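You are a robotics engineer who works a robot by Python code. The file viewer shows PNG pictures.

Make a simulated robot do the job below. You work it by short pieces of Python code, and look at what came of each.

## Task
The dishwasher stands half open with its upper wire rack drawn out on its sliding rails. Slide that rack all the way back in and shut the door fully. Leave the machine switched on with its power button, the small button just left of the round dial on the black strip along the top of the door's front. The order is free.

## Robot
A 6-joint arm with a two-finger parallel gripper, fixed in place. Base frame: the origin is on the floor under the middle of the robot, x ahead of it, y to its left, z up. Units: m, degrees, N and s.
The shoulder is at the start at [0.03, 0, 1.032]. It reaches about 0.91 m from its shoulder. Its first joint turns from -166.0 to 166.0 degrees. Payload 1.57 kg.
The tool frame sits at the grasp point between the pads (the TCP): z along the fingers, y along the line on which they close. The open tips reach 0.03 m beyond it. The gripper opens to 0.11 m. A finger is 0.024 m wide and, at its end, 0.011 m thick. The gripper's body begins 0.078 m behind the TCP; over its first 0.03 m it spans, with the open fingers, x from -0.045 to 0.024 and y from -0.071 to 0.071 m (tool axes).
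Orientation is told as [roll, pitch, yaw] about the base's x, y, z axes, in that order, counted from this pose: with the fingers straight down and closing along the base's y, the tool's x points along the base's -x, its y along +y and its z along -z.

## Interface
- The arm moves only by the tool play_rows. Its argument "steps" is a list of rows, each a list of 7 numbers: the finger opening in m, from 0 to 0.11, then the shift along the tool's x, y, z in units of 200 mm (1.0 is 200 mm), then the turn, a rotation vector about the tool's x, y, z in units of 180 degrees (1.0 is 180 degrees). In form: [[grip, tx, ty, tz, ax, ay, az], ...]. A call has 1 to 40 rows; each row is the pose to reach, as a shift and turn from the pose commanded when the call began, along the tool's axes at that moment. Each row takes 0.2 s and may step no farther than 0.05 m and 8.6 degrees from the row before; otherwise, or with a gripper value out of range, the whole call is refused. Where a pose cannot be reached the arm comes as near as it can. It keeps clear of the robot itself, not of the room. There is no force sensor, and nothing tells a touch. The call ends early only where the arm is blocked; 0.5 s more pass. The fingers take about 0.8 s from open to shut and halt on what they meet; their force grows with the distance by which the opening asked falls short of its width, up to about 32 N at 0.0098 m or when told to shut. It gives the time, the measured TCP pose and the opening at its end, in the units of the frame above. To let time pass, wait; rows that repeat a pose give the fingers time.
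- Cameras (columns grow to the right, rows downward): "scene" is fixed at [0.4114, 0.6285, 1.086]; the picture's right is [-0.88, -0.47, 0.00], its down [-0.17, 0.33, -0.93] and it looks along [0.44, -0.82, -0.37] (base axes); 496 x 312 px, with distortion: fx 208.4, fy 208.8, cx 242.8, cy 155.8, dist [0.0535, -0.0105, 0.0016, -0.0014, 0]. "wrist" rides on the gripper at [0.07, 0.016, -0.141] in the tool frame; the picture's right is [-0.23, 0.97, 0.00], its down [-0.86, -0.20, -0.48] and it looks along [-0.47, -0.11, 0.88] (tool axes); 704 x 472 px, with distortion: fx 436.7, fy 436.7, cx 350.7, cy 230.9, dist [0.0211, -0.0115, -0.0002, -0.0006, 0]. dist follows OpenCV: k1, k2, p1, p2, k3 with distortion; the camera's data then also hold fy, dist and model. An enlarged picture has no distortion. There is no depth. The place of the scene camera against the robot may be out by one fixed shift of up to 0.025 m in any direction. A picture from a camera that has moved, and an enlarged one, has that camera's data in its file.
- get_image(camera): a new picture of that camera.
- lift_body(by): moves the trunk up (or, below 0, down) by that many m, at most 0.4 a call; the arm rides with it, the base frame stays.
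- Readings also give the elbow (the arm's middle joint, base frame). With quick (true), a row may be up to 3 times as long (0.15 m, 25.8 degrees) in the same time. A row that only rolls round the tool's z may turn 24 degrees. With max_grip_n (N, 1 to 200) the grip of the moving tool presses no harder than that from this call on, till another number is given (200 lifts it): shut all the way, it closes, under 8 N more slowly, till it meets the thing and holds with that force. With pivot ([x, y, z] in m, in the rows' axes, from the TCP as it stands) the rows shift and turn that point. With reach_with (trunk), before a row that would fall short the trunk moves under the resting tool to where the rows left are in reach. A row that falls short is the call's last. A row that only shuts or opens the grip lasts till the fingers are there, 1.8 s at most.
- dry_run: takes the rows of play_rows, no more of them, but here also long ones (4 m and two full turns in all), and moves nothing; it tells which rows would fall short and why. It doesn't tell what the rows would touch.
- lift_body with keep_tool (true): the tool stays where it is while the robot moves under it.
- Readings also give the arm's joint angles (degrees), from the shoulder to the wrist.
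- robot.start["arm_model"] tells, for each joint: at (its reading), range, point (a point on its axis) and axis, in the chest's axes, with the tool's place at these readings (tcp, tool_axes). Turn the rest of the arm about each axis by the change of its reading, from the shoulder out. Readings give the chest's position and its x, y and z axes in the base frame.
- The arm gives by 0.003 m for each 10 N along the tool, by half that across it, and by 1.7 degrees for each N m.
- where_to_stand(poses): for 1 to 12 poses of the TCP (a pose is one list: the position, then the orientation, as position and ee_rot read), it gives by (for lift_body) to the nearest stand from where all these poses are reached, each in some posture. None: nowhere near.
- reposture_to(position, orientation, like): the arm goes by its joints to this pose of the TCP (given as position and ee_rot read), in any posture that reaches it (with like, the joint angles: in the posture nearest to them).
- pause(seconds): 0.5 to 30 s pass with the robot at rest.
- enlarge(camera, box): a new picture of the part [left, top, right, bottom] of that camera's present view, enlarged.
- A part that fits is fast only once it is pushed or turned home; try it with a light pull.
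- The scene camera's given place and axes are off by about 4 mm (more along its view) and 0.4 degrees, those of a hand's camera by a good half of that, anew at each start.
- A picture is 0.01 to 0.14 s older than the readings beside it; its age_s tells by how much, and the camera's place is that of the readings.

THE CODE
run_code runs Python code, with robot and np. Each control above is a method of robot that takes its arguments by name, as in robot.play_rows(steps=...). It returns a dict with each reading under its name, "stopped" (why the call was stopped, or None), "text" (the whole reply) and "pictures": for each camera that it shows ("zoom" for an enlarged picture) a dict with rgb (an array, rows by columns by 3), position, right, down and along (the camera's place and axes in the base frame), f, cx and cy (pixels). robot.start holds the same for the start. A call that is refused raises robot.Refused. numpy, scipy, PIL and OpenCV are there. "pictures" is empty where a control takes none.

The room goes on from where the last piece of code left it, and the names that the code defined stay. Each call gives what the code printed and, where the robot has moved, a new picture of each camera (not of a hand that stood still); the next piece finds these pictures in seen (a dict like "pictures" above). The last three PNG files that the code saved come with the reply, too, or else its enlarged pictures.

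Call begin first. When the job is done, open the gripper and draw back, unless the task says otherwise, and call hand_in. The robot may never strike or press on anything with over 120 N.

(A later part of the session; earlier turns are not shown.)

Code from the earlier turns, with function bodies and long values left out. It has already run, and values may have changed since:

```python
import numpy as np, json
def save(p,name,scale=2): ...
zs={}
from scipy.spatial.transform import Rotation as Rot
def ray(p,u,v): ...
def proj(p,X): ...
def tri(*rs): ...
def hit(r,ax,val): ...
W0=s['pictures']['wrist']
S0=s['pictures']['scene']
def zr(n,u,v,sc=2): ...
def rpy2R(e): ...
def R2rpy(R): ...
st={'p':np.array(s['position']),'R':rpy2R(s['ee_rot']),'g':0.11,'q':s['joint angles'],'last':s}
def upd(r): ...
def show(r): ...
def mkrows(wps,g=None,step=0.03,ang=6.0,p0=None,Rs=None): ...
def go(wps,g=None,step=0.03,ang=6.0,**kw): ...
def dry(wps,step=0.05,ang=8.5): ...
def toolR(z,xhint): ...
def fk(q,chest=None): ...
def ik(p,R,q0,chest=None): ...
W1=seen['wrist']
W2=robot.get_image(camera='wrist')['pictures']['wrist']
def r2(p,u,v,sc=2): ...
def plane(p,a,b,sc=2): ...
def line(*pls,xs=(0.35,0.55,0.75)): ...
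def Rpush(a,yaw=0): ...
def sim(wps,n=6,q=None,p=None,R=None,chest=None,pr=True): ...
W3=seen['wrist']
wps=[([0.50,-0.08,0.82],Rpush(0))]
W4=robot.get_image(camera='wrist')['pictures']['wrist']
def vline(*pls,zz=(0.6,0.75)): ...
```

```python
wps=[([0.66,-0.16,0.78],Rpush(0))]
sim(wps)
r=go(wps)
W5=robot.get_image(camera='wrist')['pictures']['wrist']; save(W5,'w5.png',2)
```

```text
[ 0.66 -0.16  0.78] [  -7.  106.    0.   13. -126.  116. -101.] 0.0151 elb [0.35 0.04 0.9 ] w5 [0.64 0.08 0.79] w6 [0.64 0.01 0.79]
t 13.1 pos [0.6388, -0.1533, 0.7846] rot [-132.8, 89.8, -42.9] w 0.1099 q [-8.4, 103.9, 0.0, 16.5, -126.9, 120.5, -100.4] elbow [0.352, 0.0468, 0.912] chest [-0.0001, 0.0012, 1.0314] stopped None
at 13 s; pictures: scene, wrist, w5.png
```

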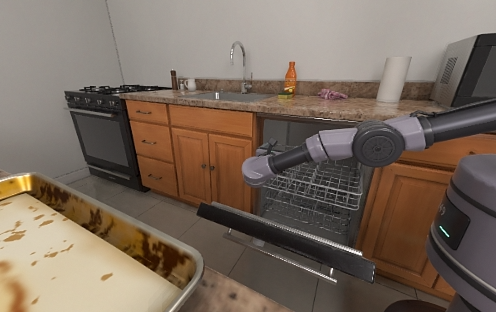

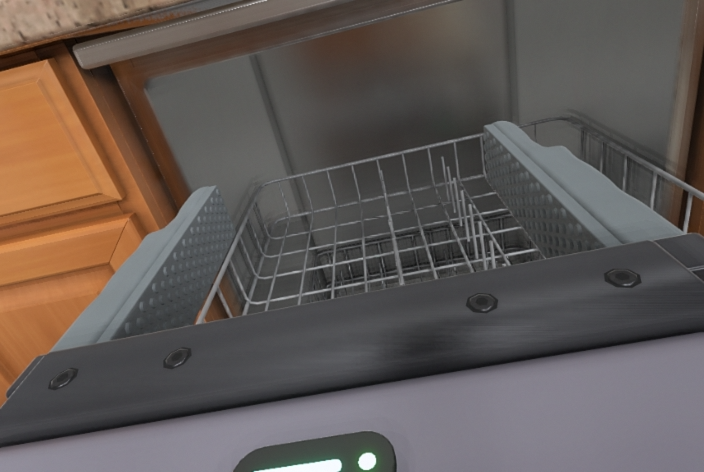

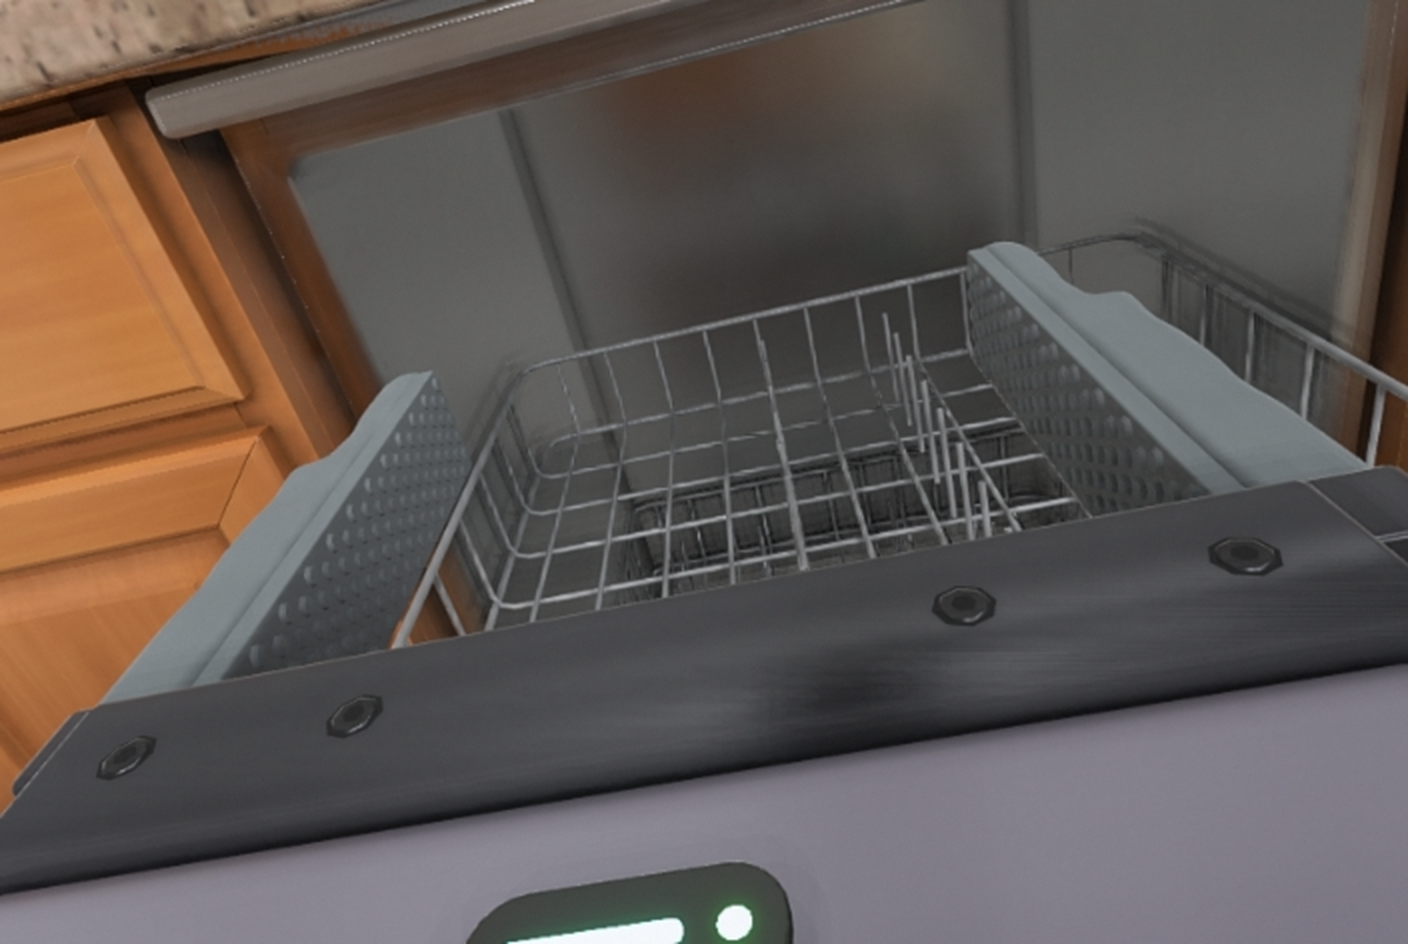

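```python
print(r['text'])
print('opening TL',tri(r2(W4,155,252),r2(W5,290,172)))
print('top strip L',tri(r2(W4,22,198),r2(W5,146,95)))
print('top strip L low',tri(r2(W4,42,232),r2(W5,168,138)))
print('drawer corner',tri(r2(W4,117,443),r2(W5,243,401)))
print('rack back R',tri(r2(W4,945,288),r2(W5,1140,236)))
print('back L',vline(plane(W4,(421,185),(500,400)),plane(W5,(505,115),(585,360))))
print('back R',vline(plane(W4,(872,75),(897,280)),plane(W5,(1020,10),(1028,240))))
print('rack back rim',hit(r2(W5,760,317),2,0.597),hit(r2(W4,706,331),2,0.597))
wps=[([0.50,-0.15,0.78],Rpush(20))]
r=go(wps)
```

```text
time_s: 13.1
position: [0.6388, -0.1533, 0.7846]
ee_rot: [-132.8, 89.8, -42.9]
gripper_width: 0.1099
joint angles: [-8.4, 103.9, 0.0, 16.5, -126.9, 120.5, -100.4]
elbow: [0.352, 0.0468, 0.912]
out of reach, approached as far as the arm can: row 7 (row 7: the arm is stretched; short by 0.022 m and 0.0 degrees)
joints allow a turn about the tool's z of: [280.0, -70.0]
trunk travel left (down, up): [-0.025, 0.565]
chest position: [-0.0001, 0.0012, 1.0314]
chest axes: [[1.0, 0.0, 0.0], [0.0, 1.0, 0.0001], [0.0, -0.0001, 1.0]]
opening TL (array([ 0.8539, -0.4923,  0.8211]), [0.00035203374187609015, 0.00035203374187596953])
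top strip L (array([ 0.8823, -0.4496,  0.8705]), [4.9985948335452454e-05, 4.998594833568217e-05])
top strip L low (array([ 0.8808, -0.4476,  0.8512]), [0.00021564816714451742, 0.00021564816714473282])
drawer corner (array([ 0.9063, -0.4408,  0.7214]), [0.0008625598645357693, 0.0008625598645359692])
rack back R (array([ 0.3182, -0.7244,  0.6012]), [0.0006079779693819606, 0.0006079779693817733])
back L [[ 0.851  -1.002   0.6   ]
 [ 0.8552 -1.0166  0.75  ]]
back R [[ 0.313  -1.0245  0.6   ]
 [ 0.316  -1.0065  0.75  ]]
rack back rim [ 0.6314 -0.7489  0.597 ] [ 0.5449 -0.7581  0.597 ]
t 14.6 pos [0.5013, -0.1484, 0.7815] rot [0.4, 70.1, 90.4] w 0.1099 q [-9.7, 64.8, 0.0, 93.3, -100.0, 89.5, -48.9] elbow [0.352, 0.0545, 1.1448] chest [0.0001, 0.0013, 1.0314] stopped None
at 15 s; pictures: scene, wrist
```

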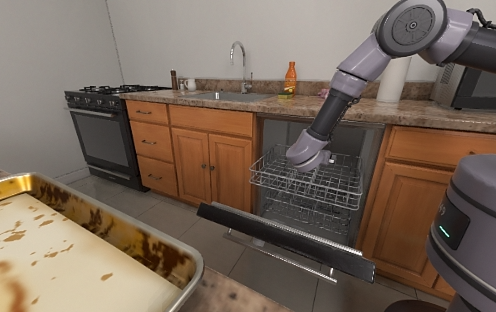

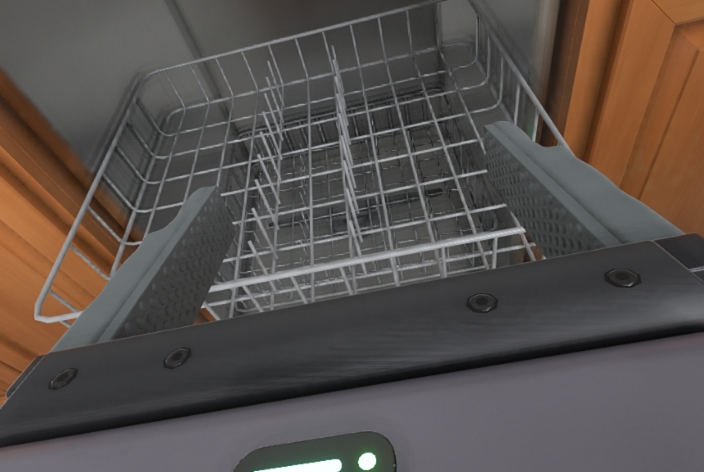

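```python
W6=seen['wrist']
def grip(g,**kw):
    r=robot.play_rows(steps=[[g,0,0,0,0,0,0]],**kw); st['g']=g; upd(r); show(r); return r
grip(0.0)
wps=[([0.477,-0.17,0.68],Rpush(45)),([0.477,-0.215,0.592],Rpush(45))]
sim(wps)
r=go(wps,step=0.02)
W7=robot.get_image(camera='wrist')['pictures']['wrist']; save(W7,'w7.png',2)
print(proj(W7,[[0.454,-0.272,0.597],[0.499,-0.272,0.597]])*2)
```

```text
t 15.8 pos [0.5009, -0.1484, 0.7814] rot [0.6, 70.2, 90.5] w 0.0001 q [-9.7, 64.8, 0.0, 93.2, -99.8, 89.6, -49.1] elbow [0.352, 0.0545, 1.1448] chest [-0.0001, 0.0013, 1.0314] stopped None
[ 0.477 -0.17   0.68 ] [ -0.  64.   0. 100. -89.  55. -37.] 0.0 elb [0.36 0.   1.15] w5 [0.48 0.   0.85] w6 [ 0.48 -0.05  0.8 ]
[ 0.477 -0.215  0.592] [  6.  78.   0.  89. -97.  53. -32.] 0.0 elb [ 0.37 -0.03  1.06] w5 [ 0.48 -0.04  0.76] w6 [ 0.48 -0.09  0.71]
t 18.4 pos [0.4793, -0.2155, 0.5917] rot [0.4, 44.8, 90.2] w 0.0001 q [5.7, 78.6, 0.0, 88.0, -95.7, 52.6, -33.3] elbow [0.3738, -0.0333, 1.0646] chest [-0.0, 0.0013, 1.0314] stopped None
[[786.6905 125.1521]
 [559.8074 180.182 ]]
at 18 s; pictures: scene, wrist, w7.png
```

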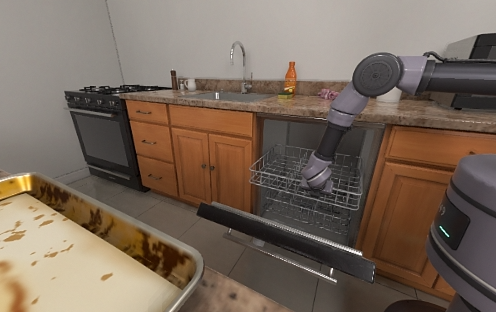

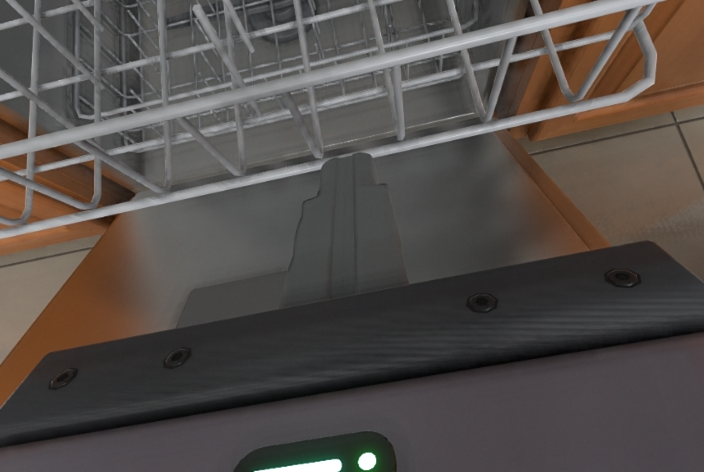

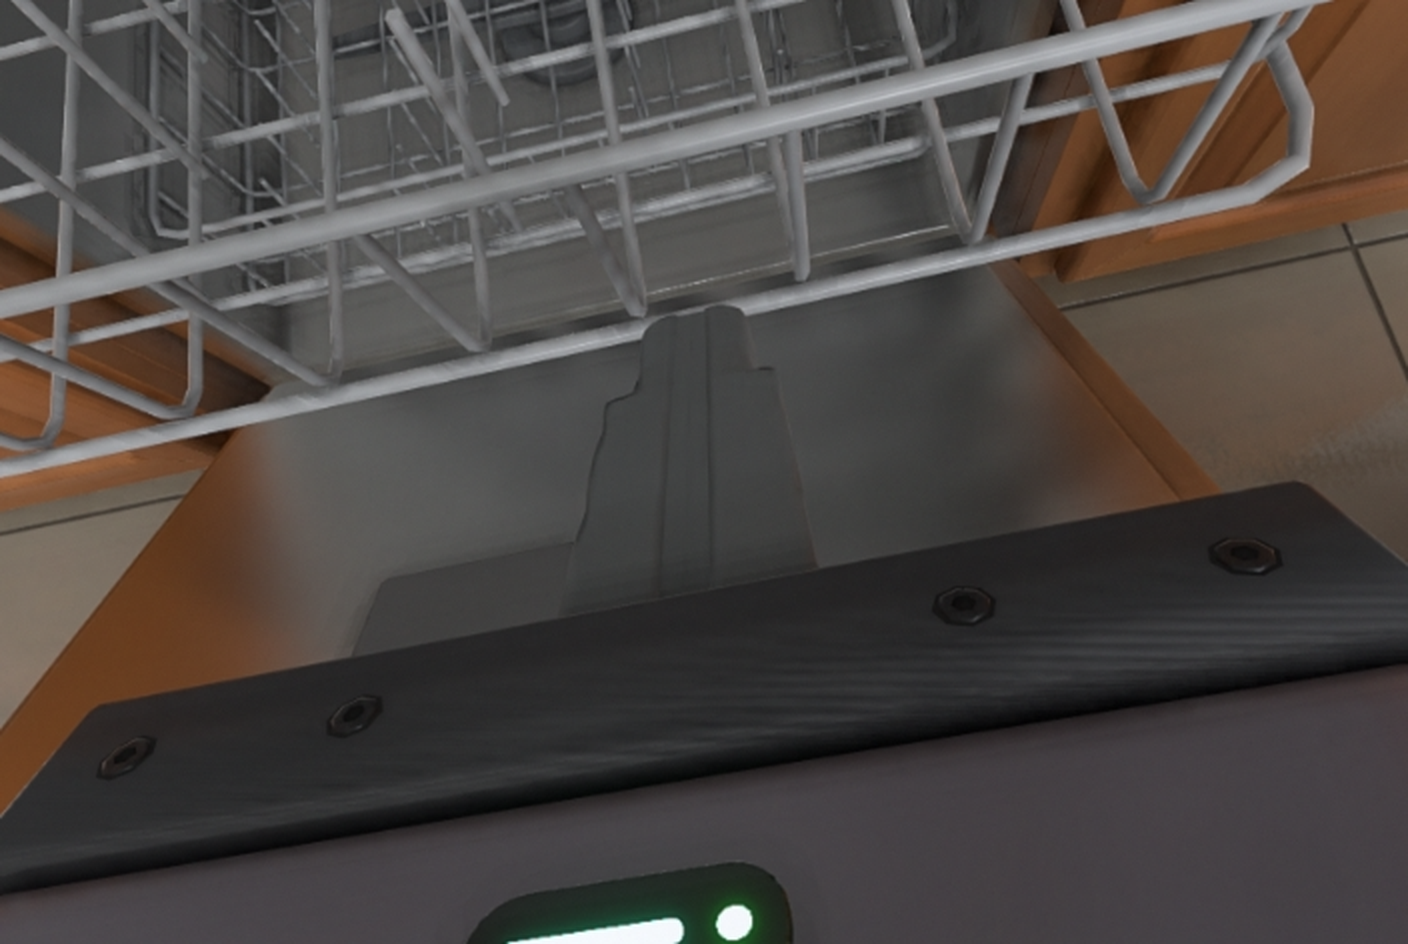

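```python
def rel(d,step=0.01,g=None,**kw):
    return go([(st['p']+np.array(d,float),None)],step=step,g=g,**kw)
r=rel([-0.002,-0.08,0],0.008)
W8=robot.get_image(camera='wrist')['pictures']['wrist']; save(W8,'w8.png',2)
```

```text
t 20.9 pos [0.4773, -0.2943, 0.5904] rot [0.1, 44.8, 90.1] w 0.0001 q [15.5, 79.4, 0.0, 85.1, -102.2, 49.7, -35.6] elbow [0.3628, -0.0899, 1.0586] chest [-0.0001, 0.0014, 1.0314] stopped None
at 21 s; pictures: scene, wrist, w8.png
```

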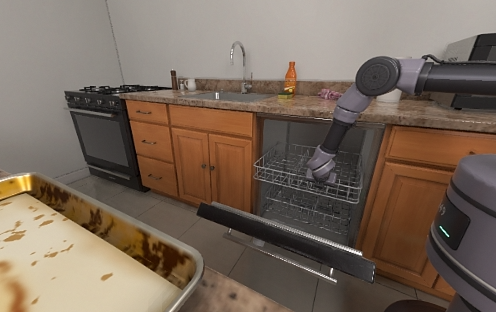

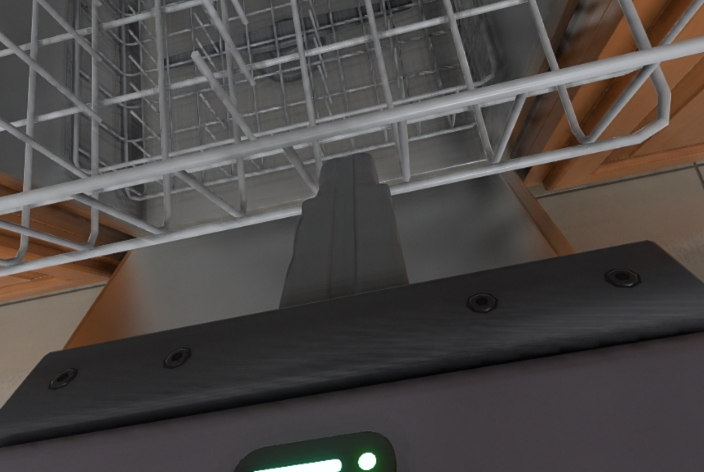

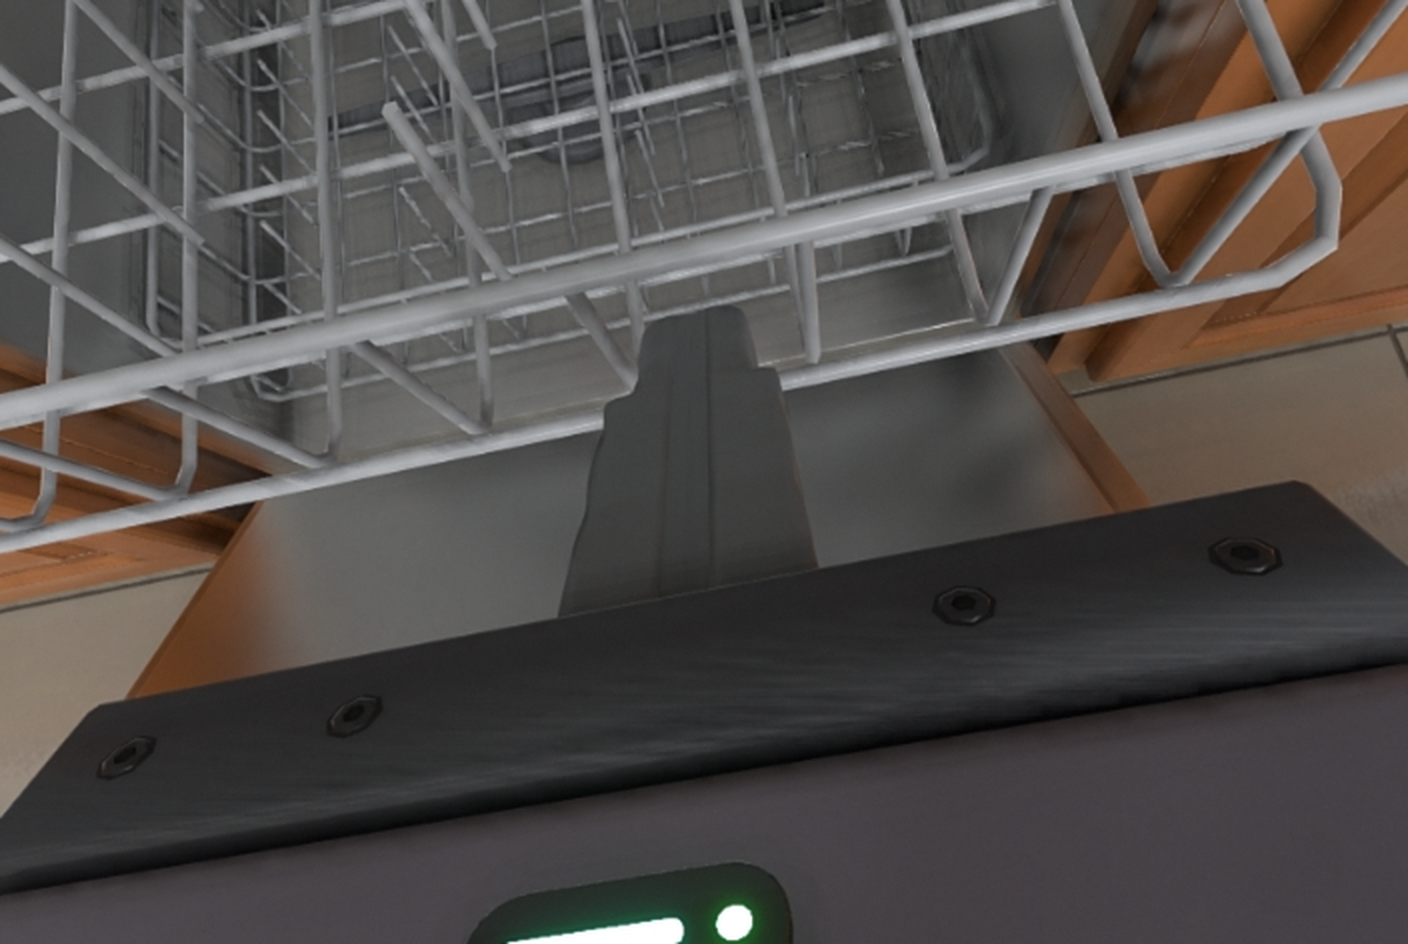

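```python
print(hit(r2(W7,680,148),2,0.597),hit(r2(W8,680,255),2,0.597))
sim([(st['p']+[0,-0.15,0],None)])
r=rel([0,-0.15,0],0.01)
W9=robot.get_image(camera='wrist')['pictures']['wrist']; save(W9,'w9.png',2)
```

```text
[ 0.4748 -0.2728  0.597 ] [ 0.4746 -0.3293  0.597 ]
[ 0.4773 -0.4443  0.5904] [  32.   85.    0.   67. -101.   43.  -53.] 0.0 elb [ 0.32 -0.18  1.03] w5 [ 0.48 -0.27  0.76] w6 [ 0.48 -0.32  0.71]
t 24.5 pos [0.4764, -0.4438, 0.5902] rot [0.1, 44.8, 90.1] w 0.0001 q [31.4, 84.6, 0.0, 68.0, -100.8, 42.9, -52.3] elbow [0.3246, -0.1782, 1.0275] chest [-0.0001, 0.0014, 1.0314] stopped None
at 24 s; pictures: scene, wrist, w9.png
```

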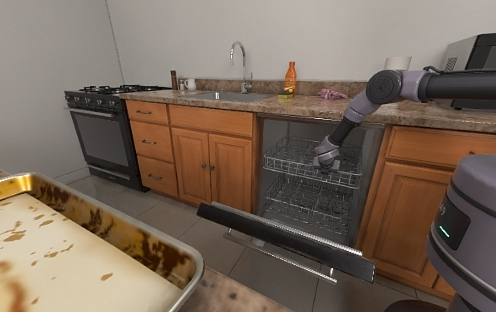

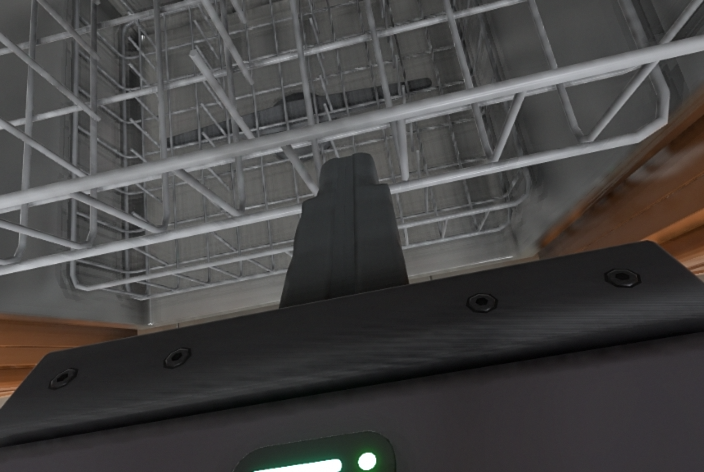

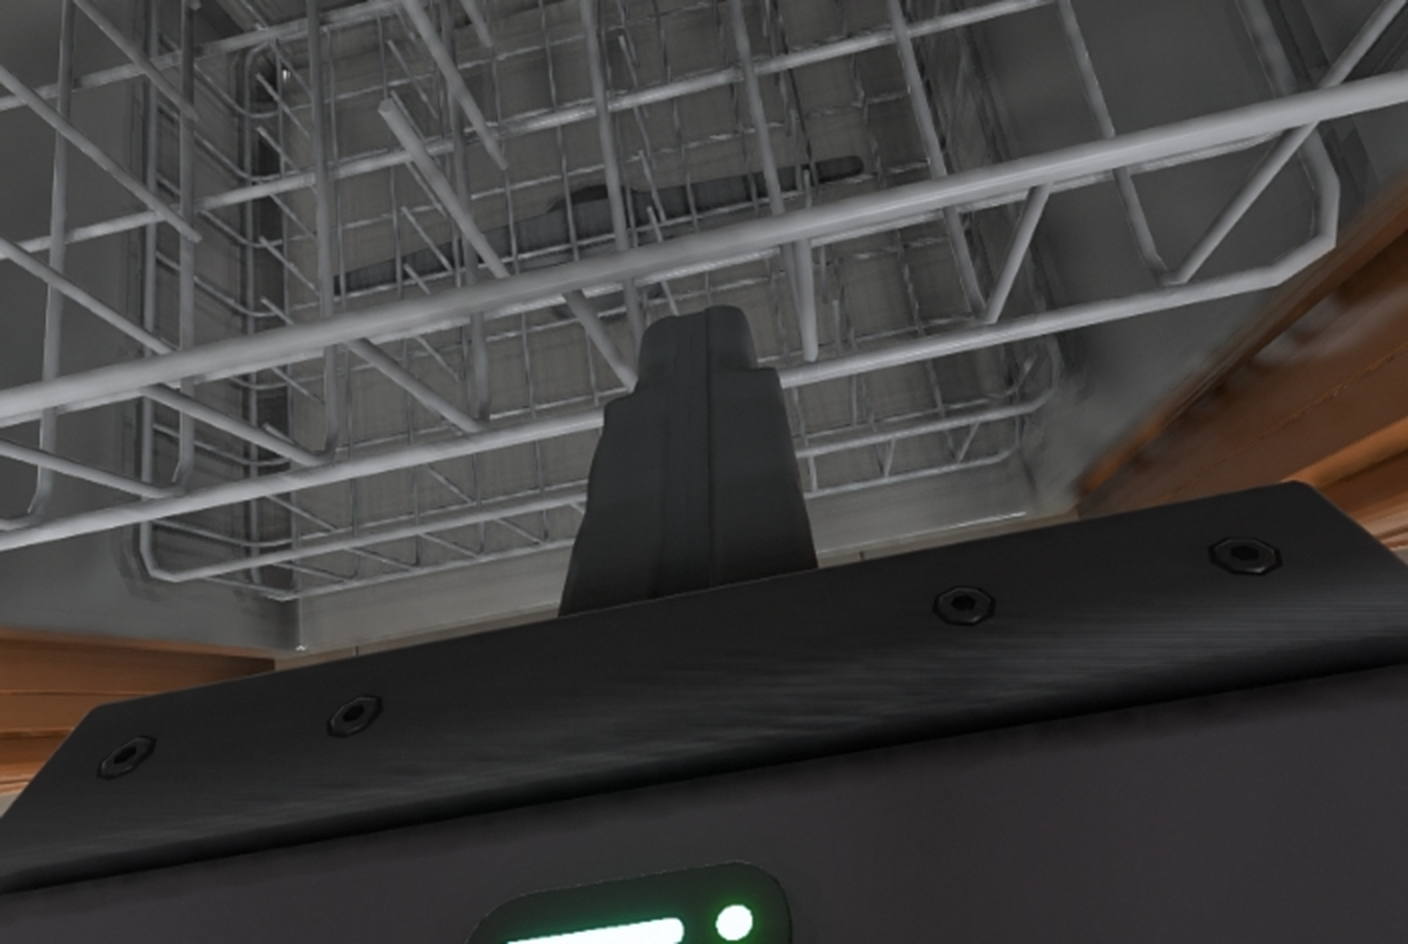

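```python
print('lower rack top rim',line(plane(W9,(185,577),(1030,408)),plane(W7,(180,232),(900,62)),plane(W8,(280,397),(950,250))))
def creep(d,n,lim=0.0025,hold=1,verbose=True):
    d=np.array(d,float);u=d/np.linalg.norm(d);p0=st['p'].copy();R_=st['R'].copy();log=[]
    for i in range(1,n+1):
        row=[st['g']]+list(R_.T@d/0.2)+[0,0,0]
        r=robot.play_rows(steps=[[float(x) for x in row]]*hold);upd(r)
        e=p0+d*i-st['p'];lag=e@u
        a=np.degrees(Rot.from_matrix(st['R']@R_.T).as_rotvec())
        if verbose: print(i,st['p'],'err',e,'lag %.4f'%lag,a.round(2),r['stopped'])
        if lag>lim or r['stopped']: break
    return r
r=creep([0,-0.005,0],14,lim=0.003)
```

```text
lower rack top rim [[ 0.35   -0.5096  0.2811  0.0289]
 [ 0.55   -0.5085  0.2849  0.0291]
 [ 0.75   -0.5074  0.2887  0.0293]]
1 [ 0.4777 -0.4489  0.5899] err [-0.0013  0.0001  0.0003] lag -0.0001 [ 0.2   0.14 -0.14] None
2 [ 0.4779 -0.4539  0.5907] err [-0.0015  0.0001 -0.0005] lag -0.0001 [0.1  0.07 0.03] None
3 [ 0.4768 -0.4589  0.5913] err [-0.0004  0.0001 -0.0011] lag -0.0001 [ 0.1   0.07 -0.07] None
4 [ 0.4778 -0.4614  0.5909] err [-0.0014 -0.0024 -0.0007] lag 0.0024 [ 0.2   0.14 -0.04] None
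5 [ 0.4781 -0.4685  0.5896] err [-0.0017 -0.0003  0.0006] lag 0.0003 [0.2  0.07 0.13] None
6 [ 0.477  -0.4734  0.5899] err [-0.0006 -0.0004  0.0003] lag 0.0004 [-0.    0.14 -0.14] None
7 [ 0.478  -0.4795  0.5907] err [-0.0016  0.0007 -0.0005] lag -0.0007 [-0.    0.14 -0.14] None
8 [ 0.4784 -0.4841  0.5904] err [-0.002   0.0003 -0.0002] lag -0.0003 [-0.    0.14 -0.14] None
9 [ 0.4773 -0.4894  0.5906] err [-0.0009  0.0006 -0.0004] lag -0.0006 [-0.    0.21 -0.11] None
10 [ 0.4773 -0.4901  0.5907] err [-0.0009 -0.0037 -0.0005] lag 0.0037 [ 0.3   0.21 -0.21] None
at 30 s; pictures: scene, wrist
```

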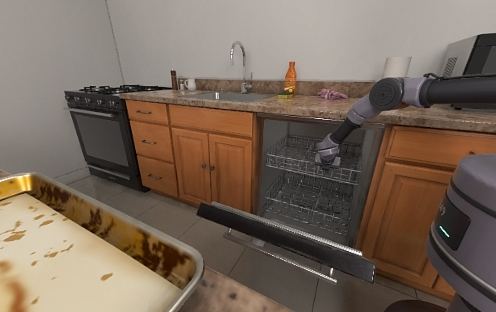

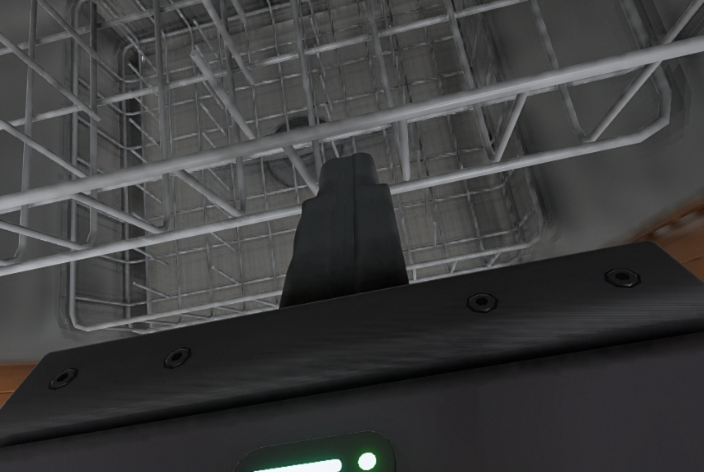

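```python
r=robot.pause(seconds=0.5);upd(r);show(r)
r=creep([0,-0.003,0],1,hold=2)
W10=robot.get_image(camera='wrist')['pictures']['wrist']
print(hit(r2(W10,680,253),2,0.597))
```

```text
t 30.5 pos [0.4773, -0.4901, 0.5908] rot [0.2, 44.4, 90.3] w 0.0001 q [35.6, 88.0, 0.0, 58.3, -94.6, 40.6, -62.8] elbow [0.3084, -0.1972, 1.0077] chest [0.0005, 0.0005, 1.0312] stopped None
1 [ 0.4772 -0.4902  0.5908] err [ 0.0001 -0.0029  0.    ] lag 0.0029 [ 0.   -0.07 -0.23] None
[ 0.4749 -0.5239  0.597 ]
at 31 s; pictures: scene, wrist
```

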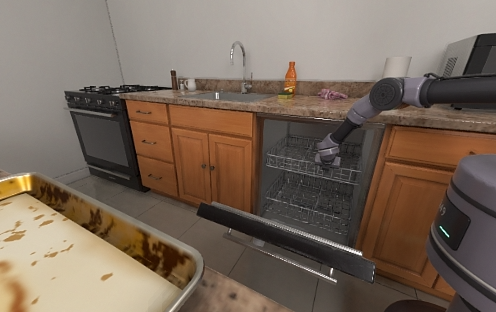

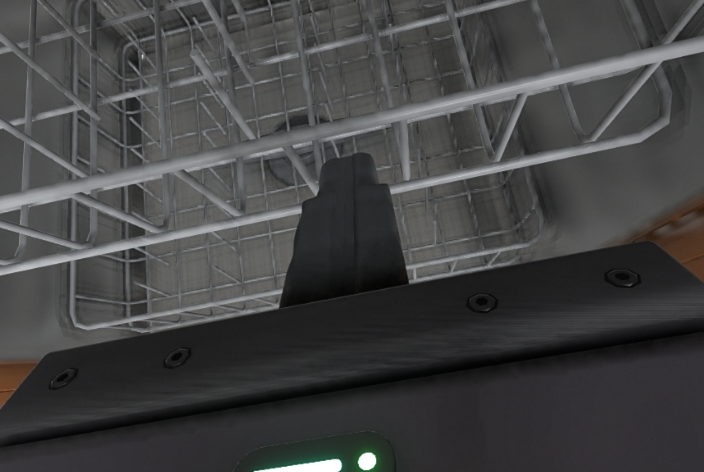

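```python
r=rel([0,0.06,0],0.01)
W11=robot.get_image(camera='wrist')['pictures']['wrist']
print(proj(W11,[[0.454,-0.524,0.597],[0.499,-0.524,0.597]])*2); save(W11,'w11.png',2)
r=go([([0.477,-0.28,0.62],None),([0.48,-0.18,0.76],Rpush(30))])
W12=robot.get_image(camera='wrist')['pictures']['wrist']
```

```text
t 32.6 pos [0.4755, -0.4373, 0.5899] rot [-0.1, 44.9, 90.0] w 0.0001 q [30.8, 84.3, 0.0, 69.2, -102.0, 43.3, -50.4] elbow [0.3235, -0.1758, 1.0283] chest [0.0009, 0.0001, 1.0321] stopped None
[[737.5149  -4.1192]
 [522.162   52.7799]]
t 35.4 pos [0.4831, -0.1803, 0.7608] rot [-0.4, 59.6, 89.6] w 0.0001 q [-3.8, 59.9, 0.0, 101.1, -96.4, 73.8, -41.8] elbow [0.3466, 0.0226, 1.1734] chest [0.001, 0.0001, 1.0321] stopped None
at 35 s; pictures: scene, wrist, w11.png
```

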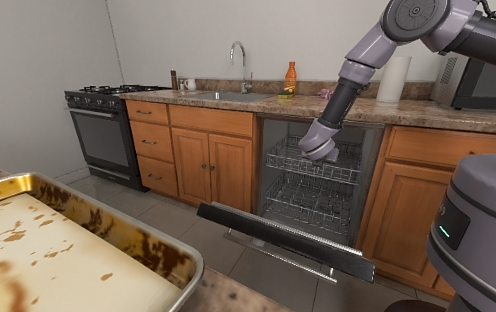

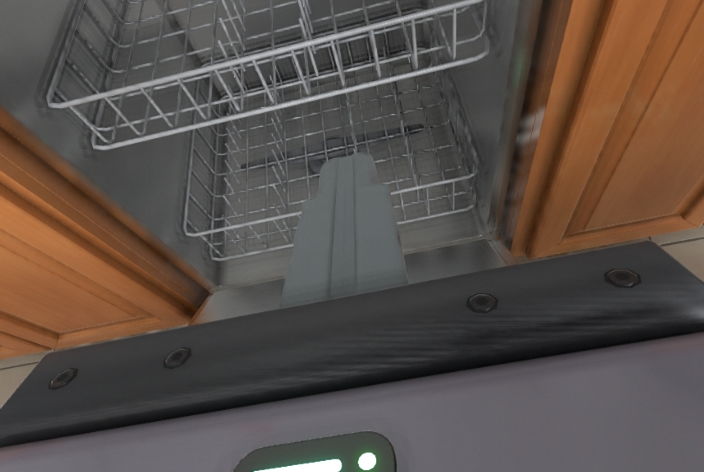

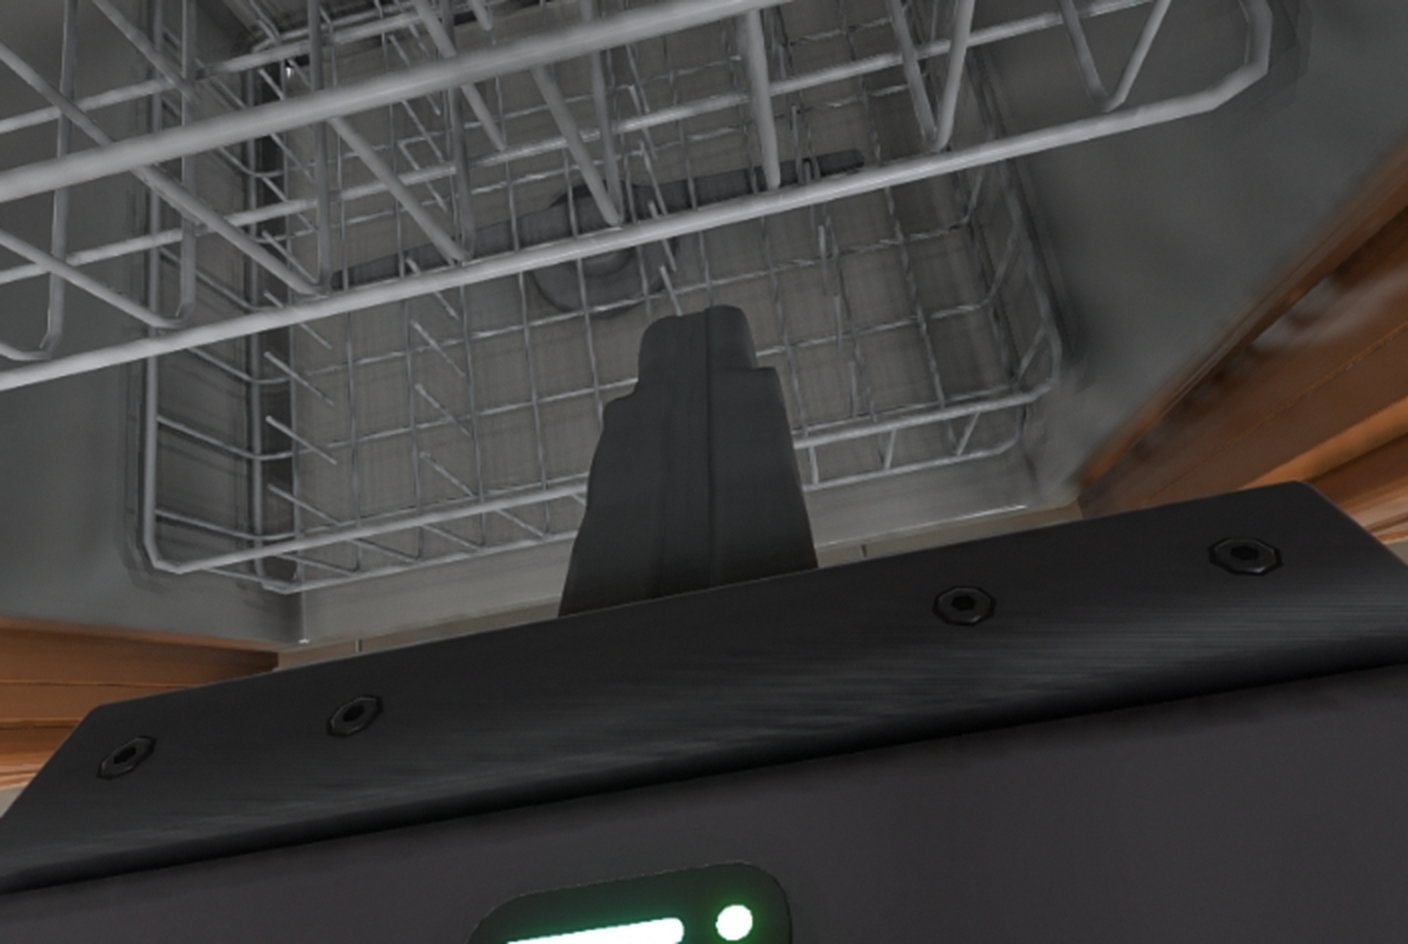

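```python
kn=[([0.8539,-0.4923,0.8211],zr('c',186,88)),([0.8823,-0.4496,0.8705],zr('c',146,45)),([0.9063,-0.4408,0.7214],zr('c',118,183)),([0.3182,-0.7244,0.6012],zr('c',735,300))]
for X,(o,d) in kn:
    v=np.array(X)-o; print('miss',v-d*(v@d))
print('far counter edge',[hit(ray(S0,u,v),2,0.92).round(3) for u,v in [(205,267),(290,311),(3,170)]])
print('door outer top corners',hit(zr('a',120,212),2,0.549),hit(zr('b',737,497),2,0.549))
for z in (0.40,0.42,0.44,0.46): print('handle ends',z,hit(zr('a',310,350),2,z),hit(zr('b',470,487),2,z))
print('dial',[hit(zr('a',552,420),2,z) for z in (0.48,0.5)])
def Rside(a,yaw=0):
    a=np.radians(a); R=toolR([0,-np.cos(a),-np.sin(a)],[-1,0,0])
    return Rot.from_euler('z',yaw,degrees=True).as_matrix()@R
wps=[([0.42,0.02,0.80],Rpush(45)),([0.36,0.20,0.70],Rside(50)),([0.36,0.20,0.53],Rside(40,10))]
sim(wps); dry(wps)
```

```text
miss [-0.0138 -0.0042 -0.0061]
miss [-0.0119 -0.0044 -0.0049]
miss [-0.0126 -0.0023 -0.0111]
miss [-0.015   0.0039 -0.0085]
far counter edge [array([0.509, 0.519, 0.92 ]), array([0.43 , 0.519, 0.92 ]), array([0.949, 0.518, 0.92 ])]
door outer top corners [0.9048 0.0991 0.549 ] [0.2923 0.0966 0.549 ]
handle ends 0.4 [0.8421 0.0052 0.4   ] [0.372  0.0032 0.4   ]
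handle ends 0.42 [0.8295 0.0234 0.42  ] [0.3731 0.0214 0.42  ]
handle ends 0.44 [0.817  0.0416 0.44  ] [0.3743 0.0396 0.44  ]
handle ends 0.46 [0.8044 0.0597 0.46  ] [0.3754 0.0579 0.46  ]
dial [array([0.6487, 0.0609, 0.48  ]), array([0.6409, 0.0796, 0.5   ])]
[0.42 0.02 0.8 ] [-26.  46.   0. 110. -67.  69. -44.] 0.0 elb [0.27 0.12 1.25] w5 [0.42 0.19 0.97] w6 [0.42 0.14 0.92]
[0.36 0.2  0.7 ] [-47.  62.   0.  93. -50.  70.  52.] 0.0 elb [0.25 0.24 1.16] w5 [0.36 0.36 0.89] w6 [0.36 0.31 0.83]
[0.36 0.2  0.53] [-52.  94.   0.  65. -60.  77.  52.] 0.0 elb [0.24 0.27 0.97] w5 [0.33 0.38 0.69] w6 [0.34 0.33 0.64]
every row is in reach
at 35 s; pictures: scene, wrist
```

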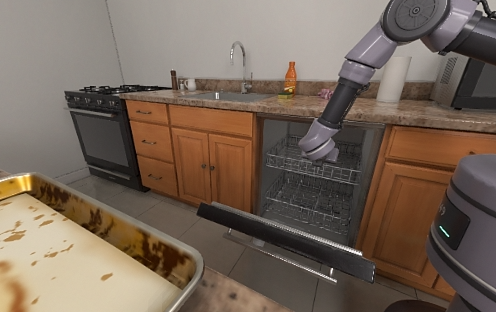

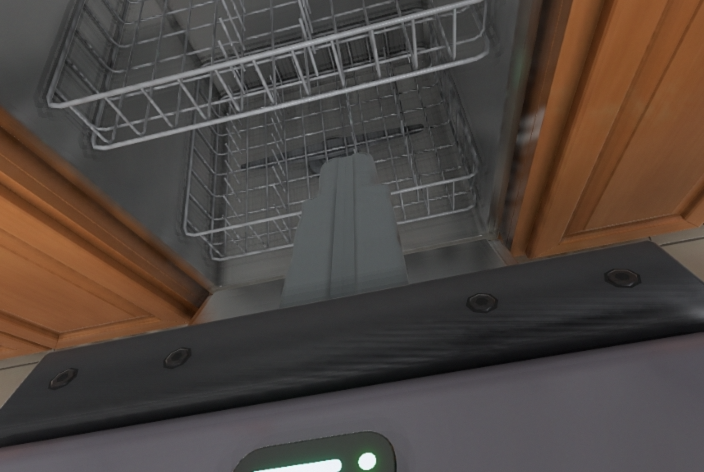

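```python
r=go([([0.42,0.02,0.80],Rpush(45)),([0.36,0.20,0.70],Rside(50))])
W13=robot.get_image(camera='wrist')['pictures']['wrist']; save(W13,'w13.png',2)
```

```text
t 40.6 pos [0.358, 0.1989, 0.6995] rot [-40.4, 0.4, 0.3] w 0.0001 q [-47.5, 62.6, 0.0, 93.2, -49.9, 70.8, 51.4] elbow [0.2448, 0.2349, 1.161] chest [0.0008, 0.0, 1.0321] stopped None
at 41 s; pictures: scene, wrist, w13.png
```

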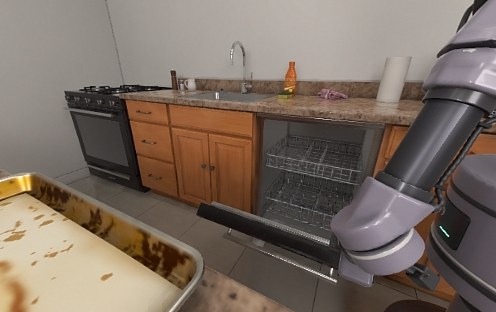

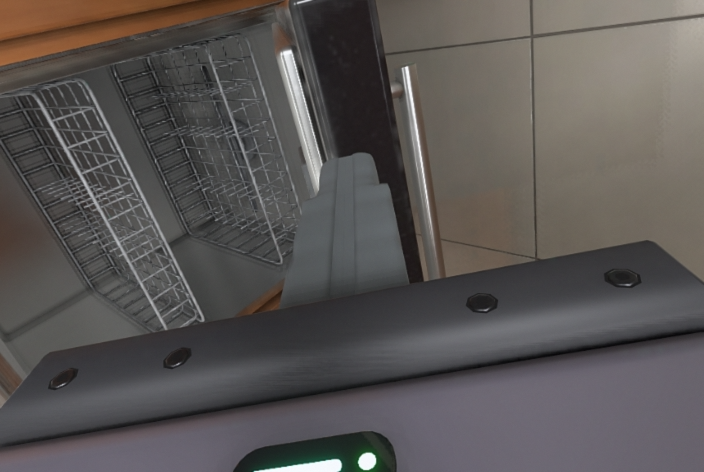

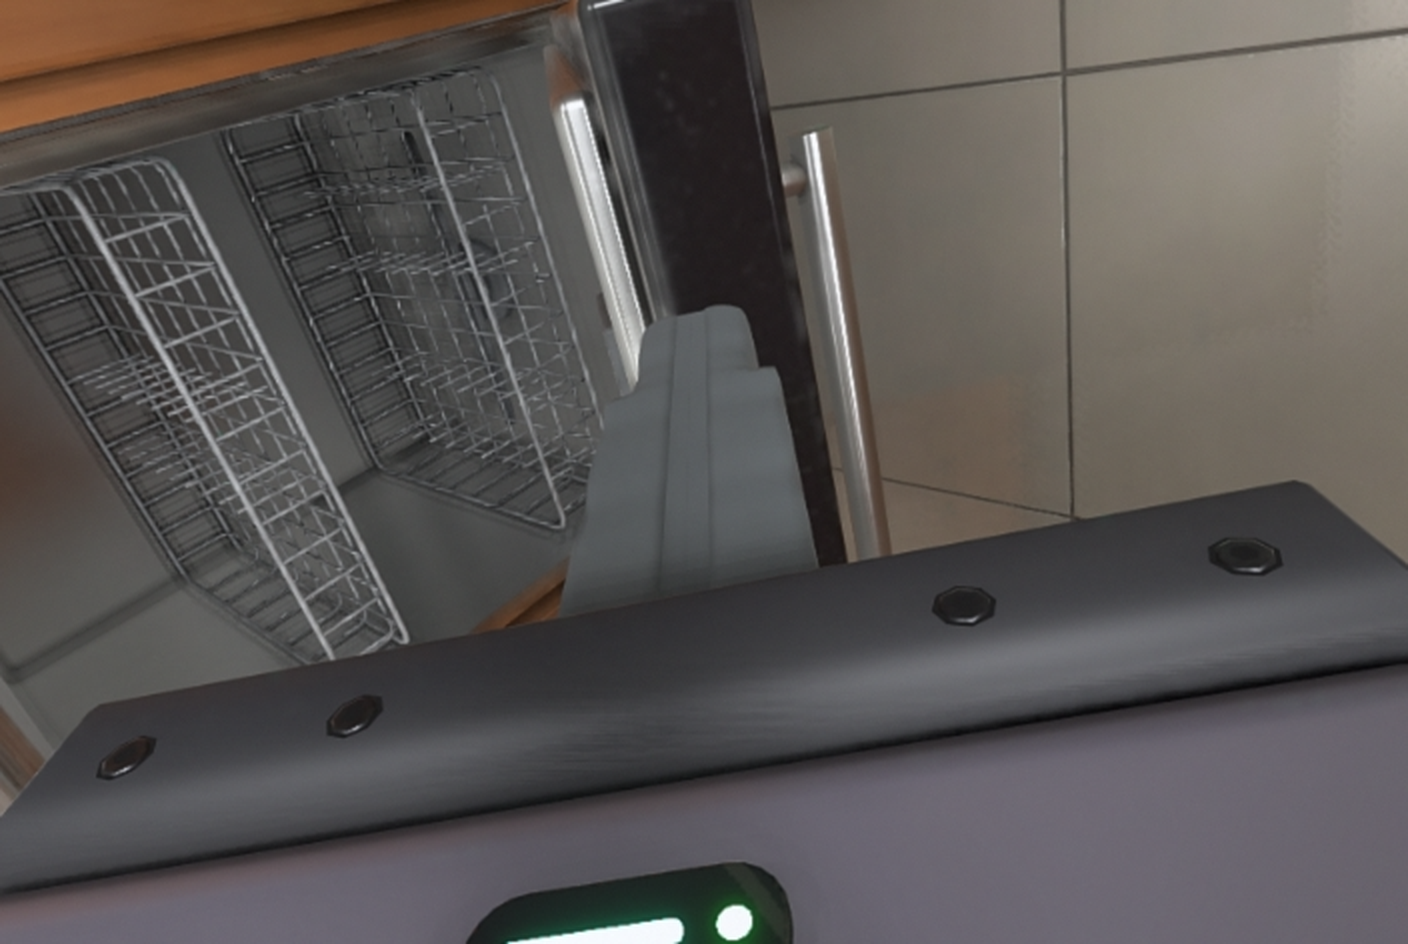

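```python
print('door outer top edge\n',line(plane(W1,(1120,10),(1120,280)),plane(W2,(795,10),(881,550)),plane(W13,(752,10),(846,555))))
grip(0.11)
wps=[([0.35,0.24,0.62],Rside(48,10)),([0.35,0.23,0.50],Rside(42,22))]
sim(wps); dry(wps)
```

```text
door outer top edge
 [[0.35   0.1157 0.5551 0.0011]
 [0.55   0.1149 0.5551 0.001 ]
 [0.75   0.114  0.5552 0.001 ]]
t 41.7 pos [0.3583, 0.2, 0.699] rot [-40.4, 0.3, 0.3] w 0.11 q [-47.4, 62.5, 0.0, 93.3, -49.9, 70.7, 51.4] elbow [0.2448, 0.2349, 1.161] chest [0.0009, 0.0002, 1.0321] stopped None
[0.35 0.24 0.62] [-54.  76.   0.  82. -53.  69.  53.] 0.0 elb [0.23 0.28 1.08] w5 [0.32 0.4  0.8 ] w6 [0.33 0.35 0.75]
[0.35 0.23 0.5 ] [-58.  97.   0.  64. -64.  71.  53.] 0.0 elb [0.21 0.28 0.95] w5 [0.28 0.4  0.66] w6 [0.3  0.35 0.62]
every row is in reach
at 42 s; pictures: scene, wrist
```

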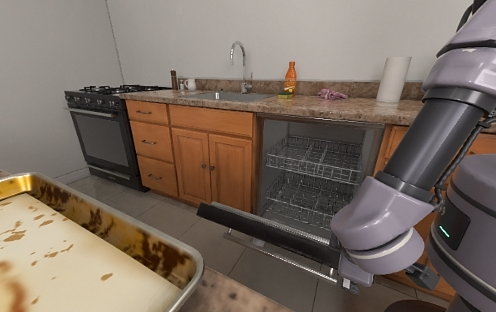

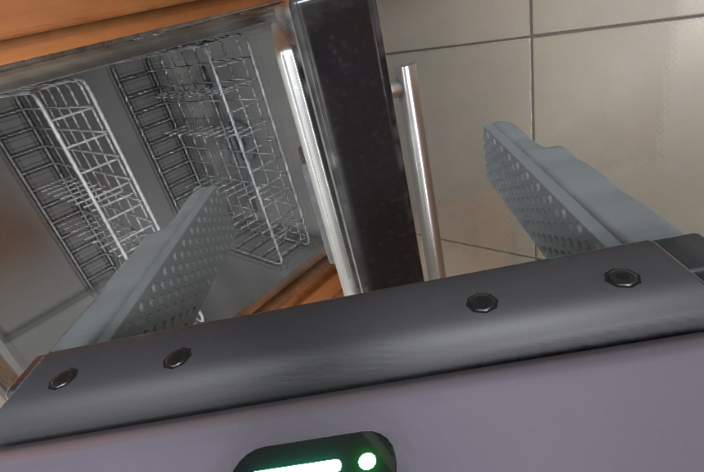

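```python
r=go(wps,step=0.02)
W14=robot.get_image(camera='wrist')['pictures']['wrist']; save(W14,'w14.png',2)
```

```text
t 44.6 pos [0.349, 0.2288, 0.4992] rot [-48.0, -0.1, 21.6] w 0.11 q [-57.6, 97.6, 0.0, 63.9, -63.5, 71.0, 53.2] elbow [0.209, 0.2831, 0.9497] chest [0.0009, 0.0002, 1.0321] stopped None
at 45 s; pictures: scene, wrist, w14.png
```

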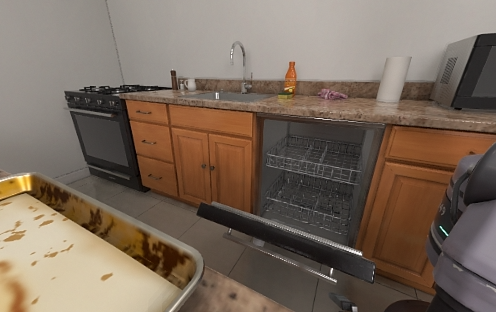

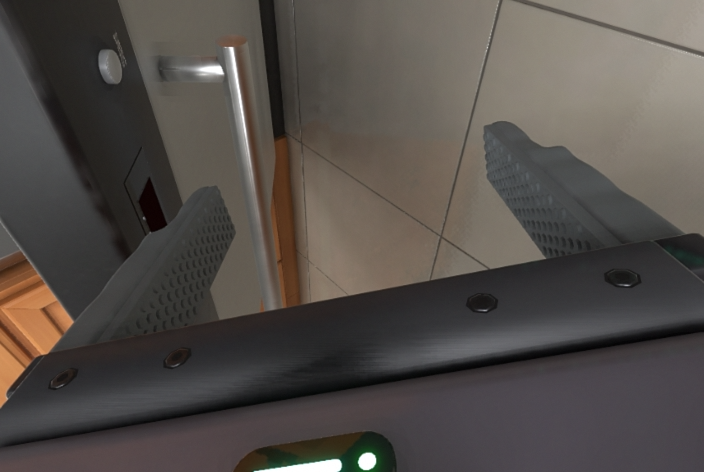

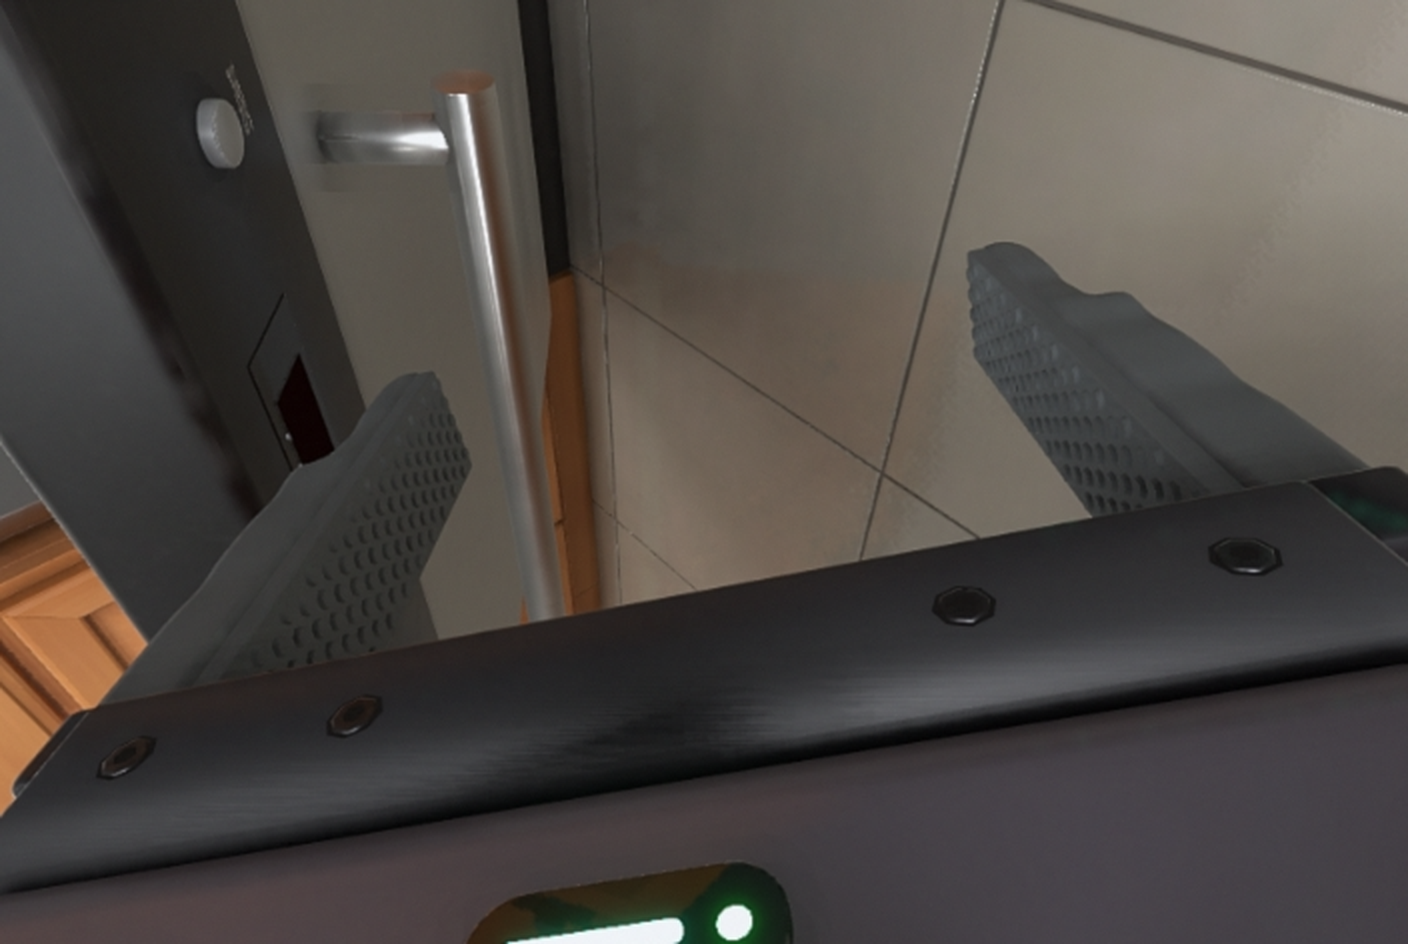

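```python
print('handle end',tri(r2(W13,817,130),r2(W14,464,82)))
print('handle line',line(plane(W13,(817,135),(868,550)),plane(W14,(470,110),(545,612))))
wps=[([0.33,0.23,0.50],Rside(38,3))]
sim(wps)
r=go(wps,step=0.02)
W15=robot.get_image(camera='wrist')['pictures']['wrist']; save(W15,'w15.png',2)
```

```text
handle end (array([0.3582, 0.0462, 0.434 ]), [0.001376442109808908, 0.0013764421098088513])
handle line [[0.35   0.0474 0.4345 0.    ]
 [0.55   0.0372 0.4308 0.    ]
 [0.75   0.027  0.427  0.    ]]
[0.33 0.23 0.5 ] [-56. 105.   0.  45. -57.  92.  44.] 0.0 elb [0.21 0.27 0.91] w5 [0.32 0.42 0.65] w6 [0.32 0.37 0.61]
t 45.7 pos [0.3295, 0.2333, 0.5003] rot [-51.7, -0.2, 3.3] w 0.11 q [-55.7, 105.0, 0.0, 45.2, -56.8, 91.6, 44.8] elbow [0.2111, 0.2644, 0.9082] chest [0.0009, 0.0002, 1.0321] stopped None
at 46 s; pictures: scene, wrist, w15.png
```

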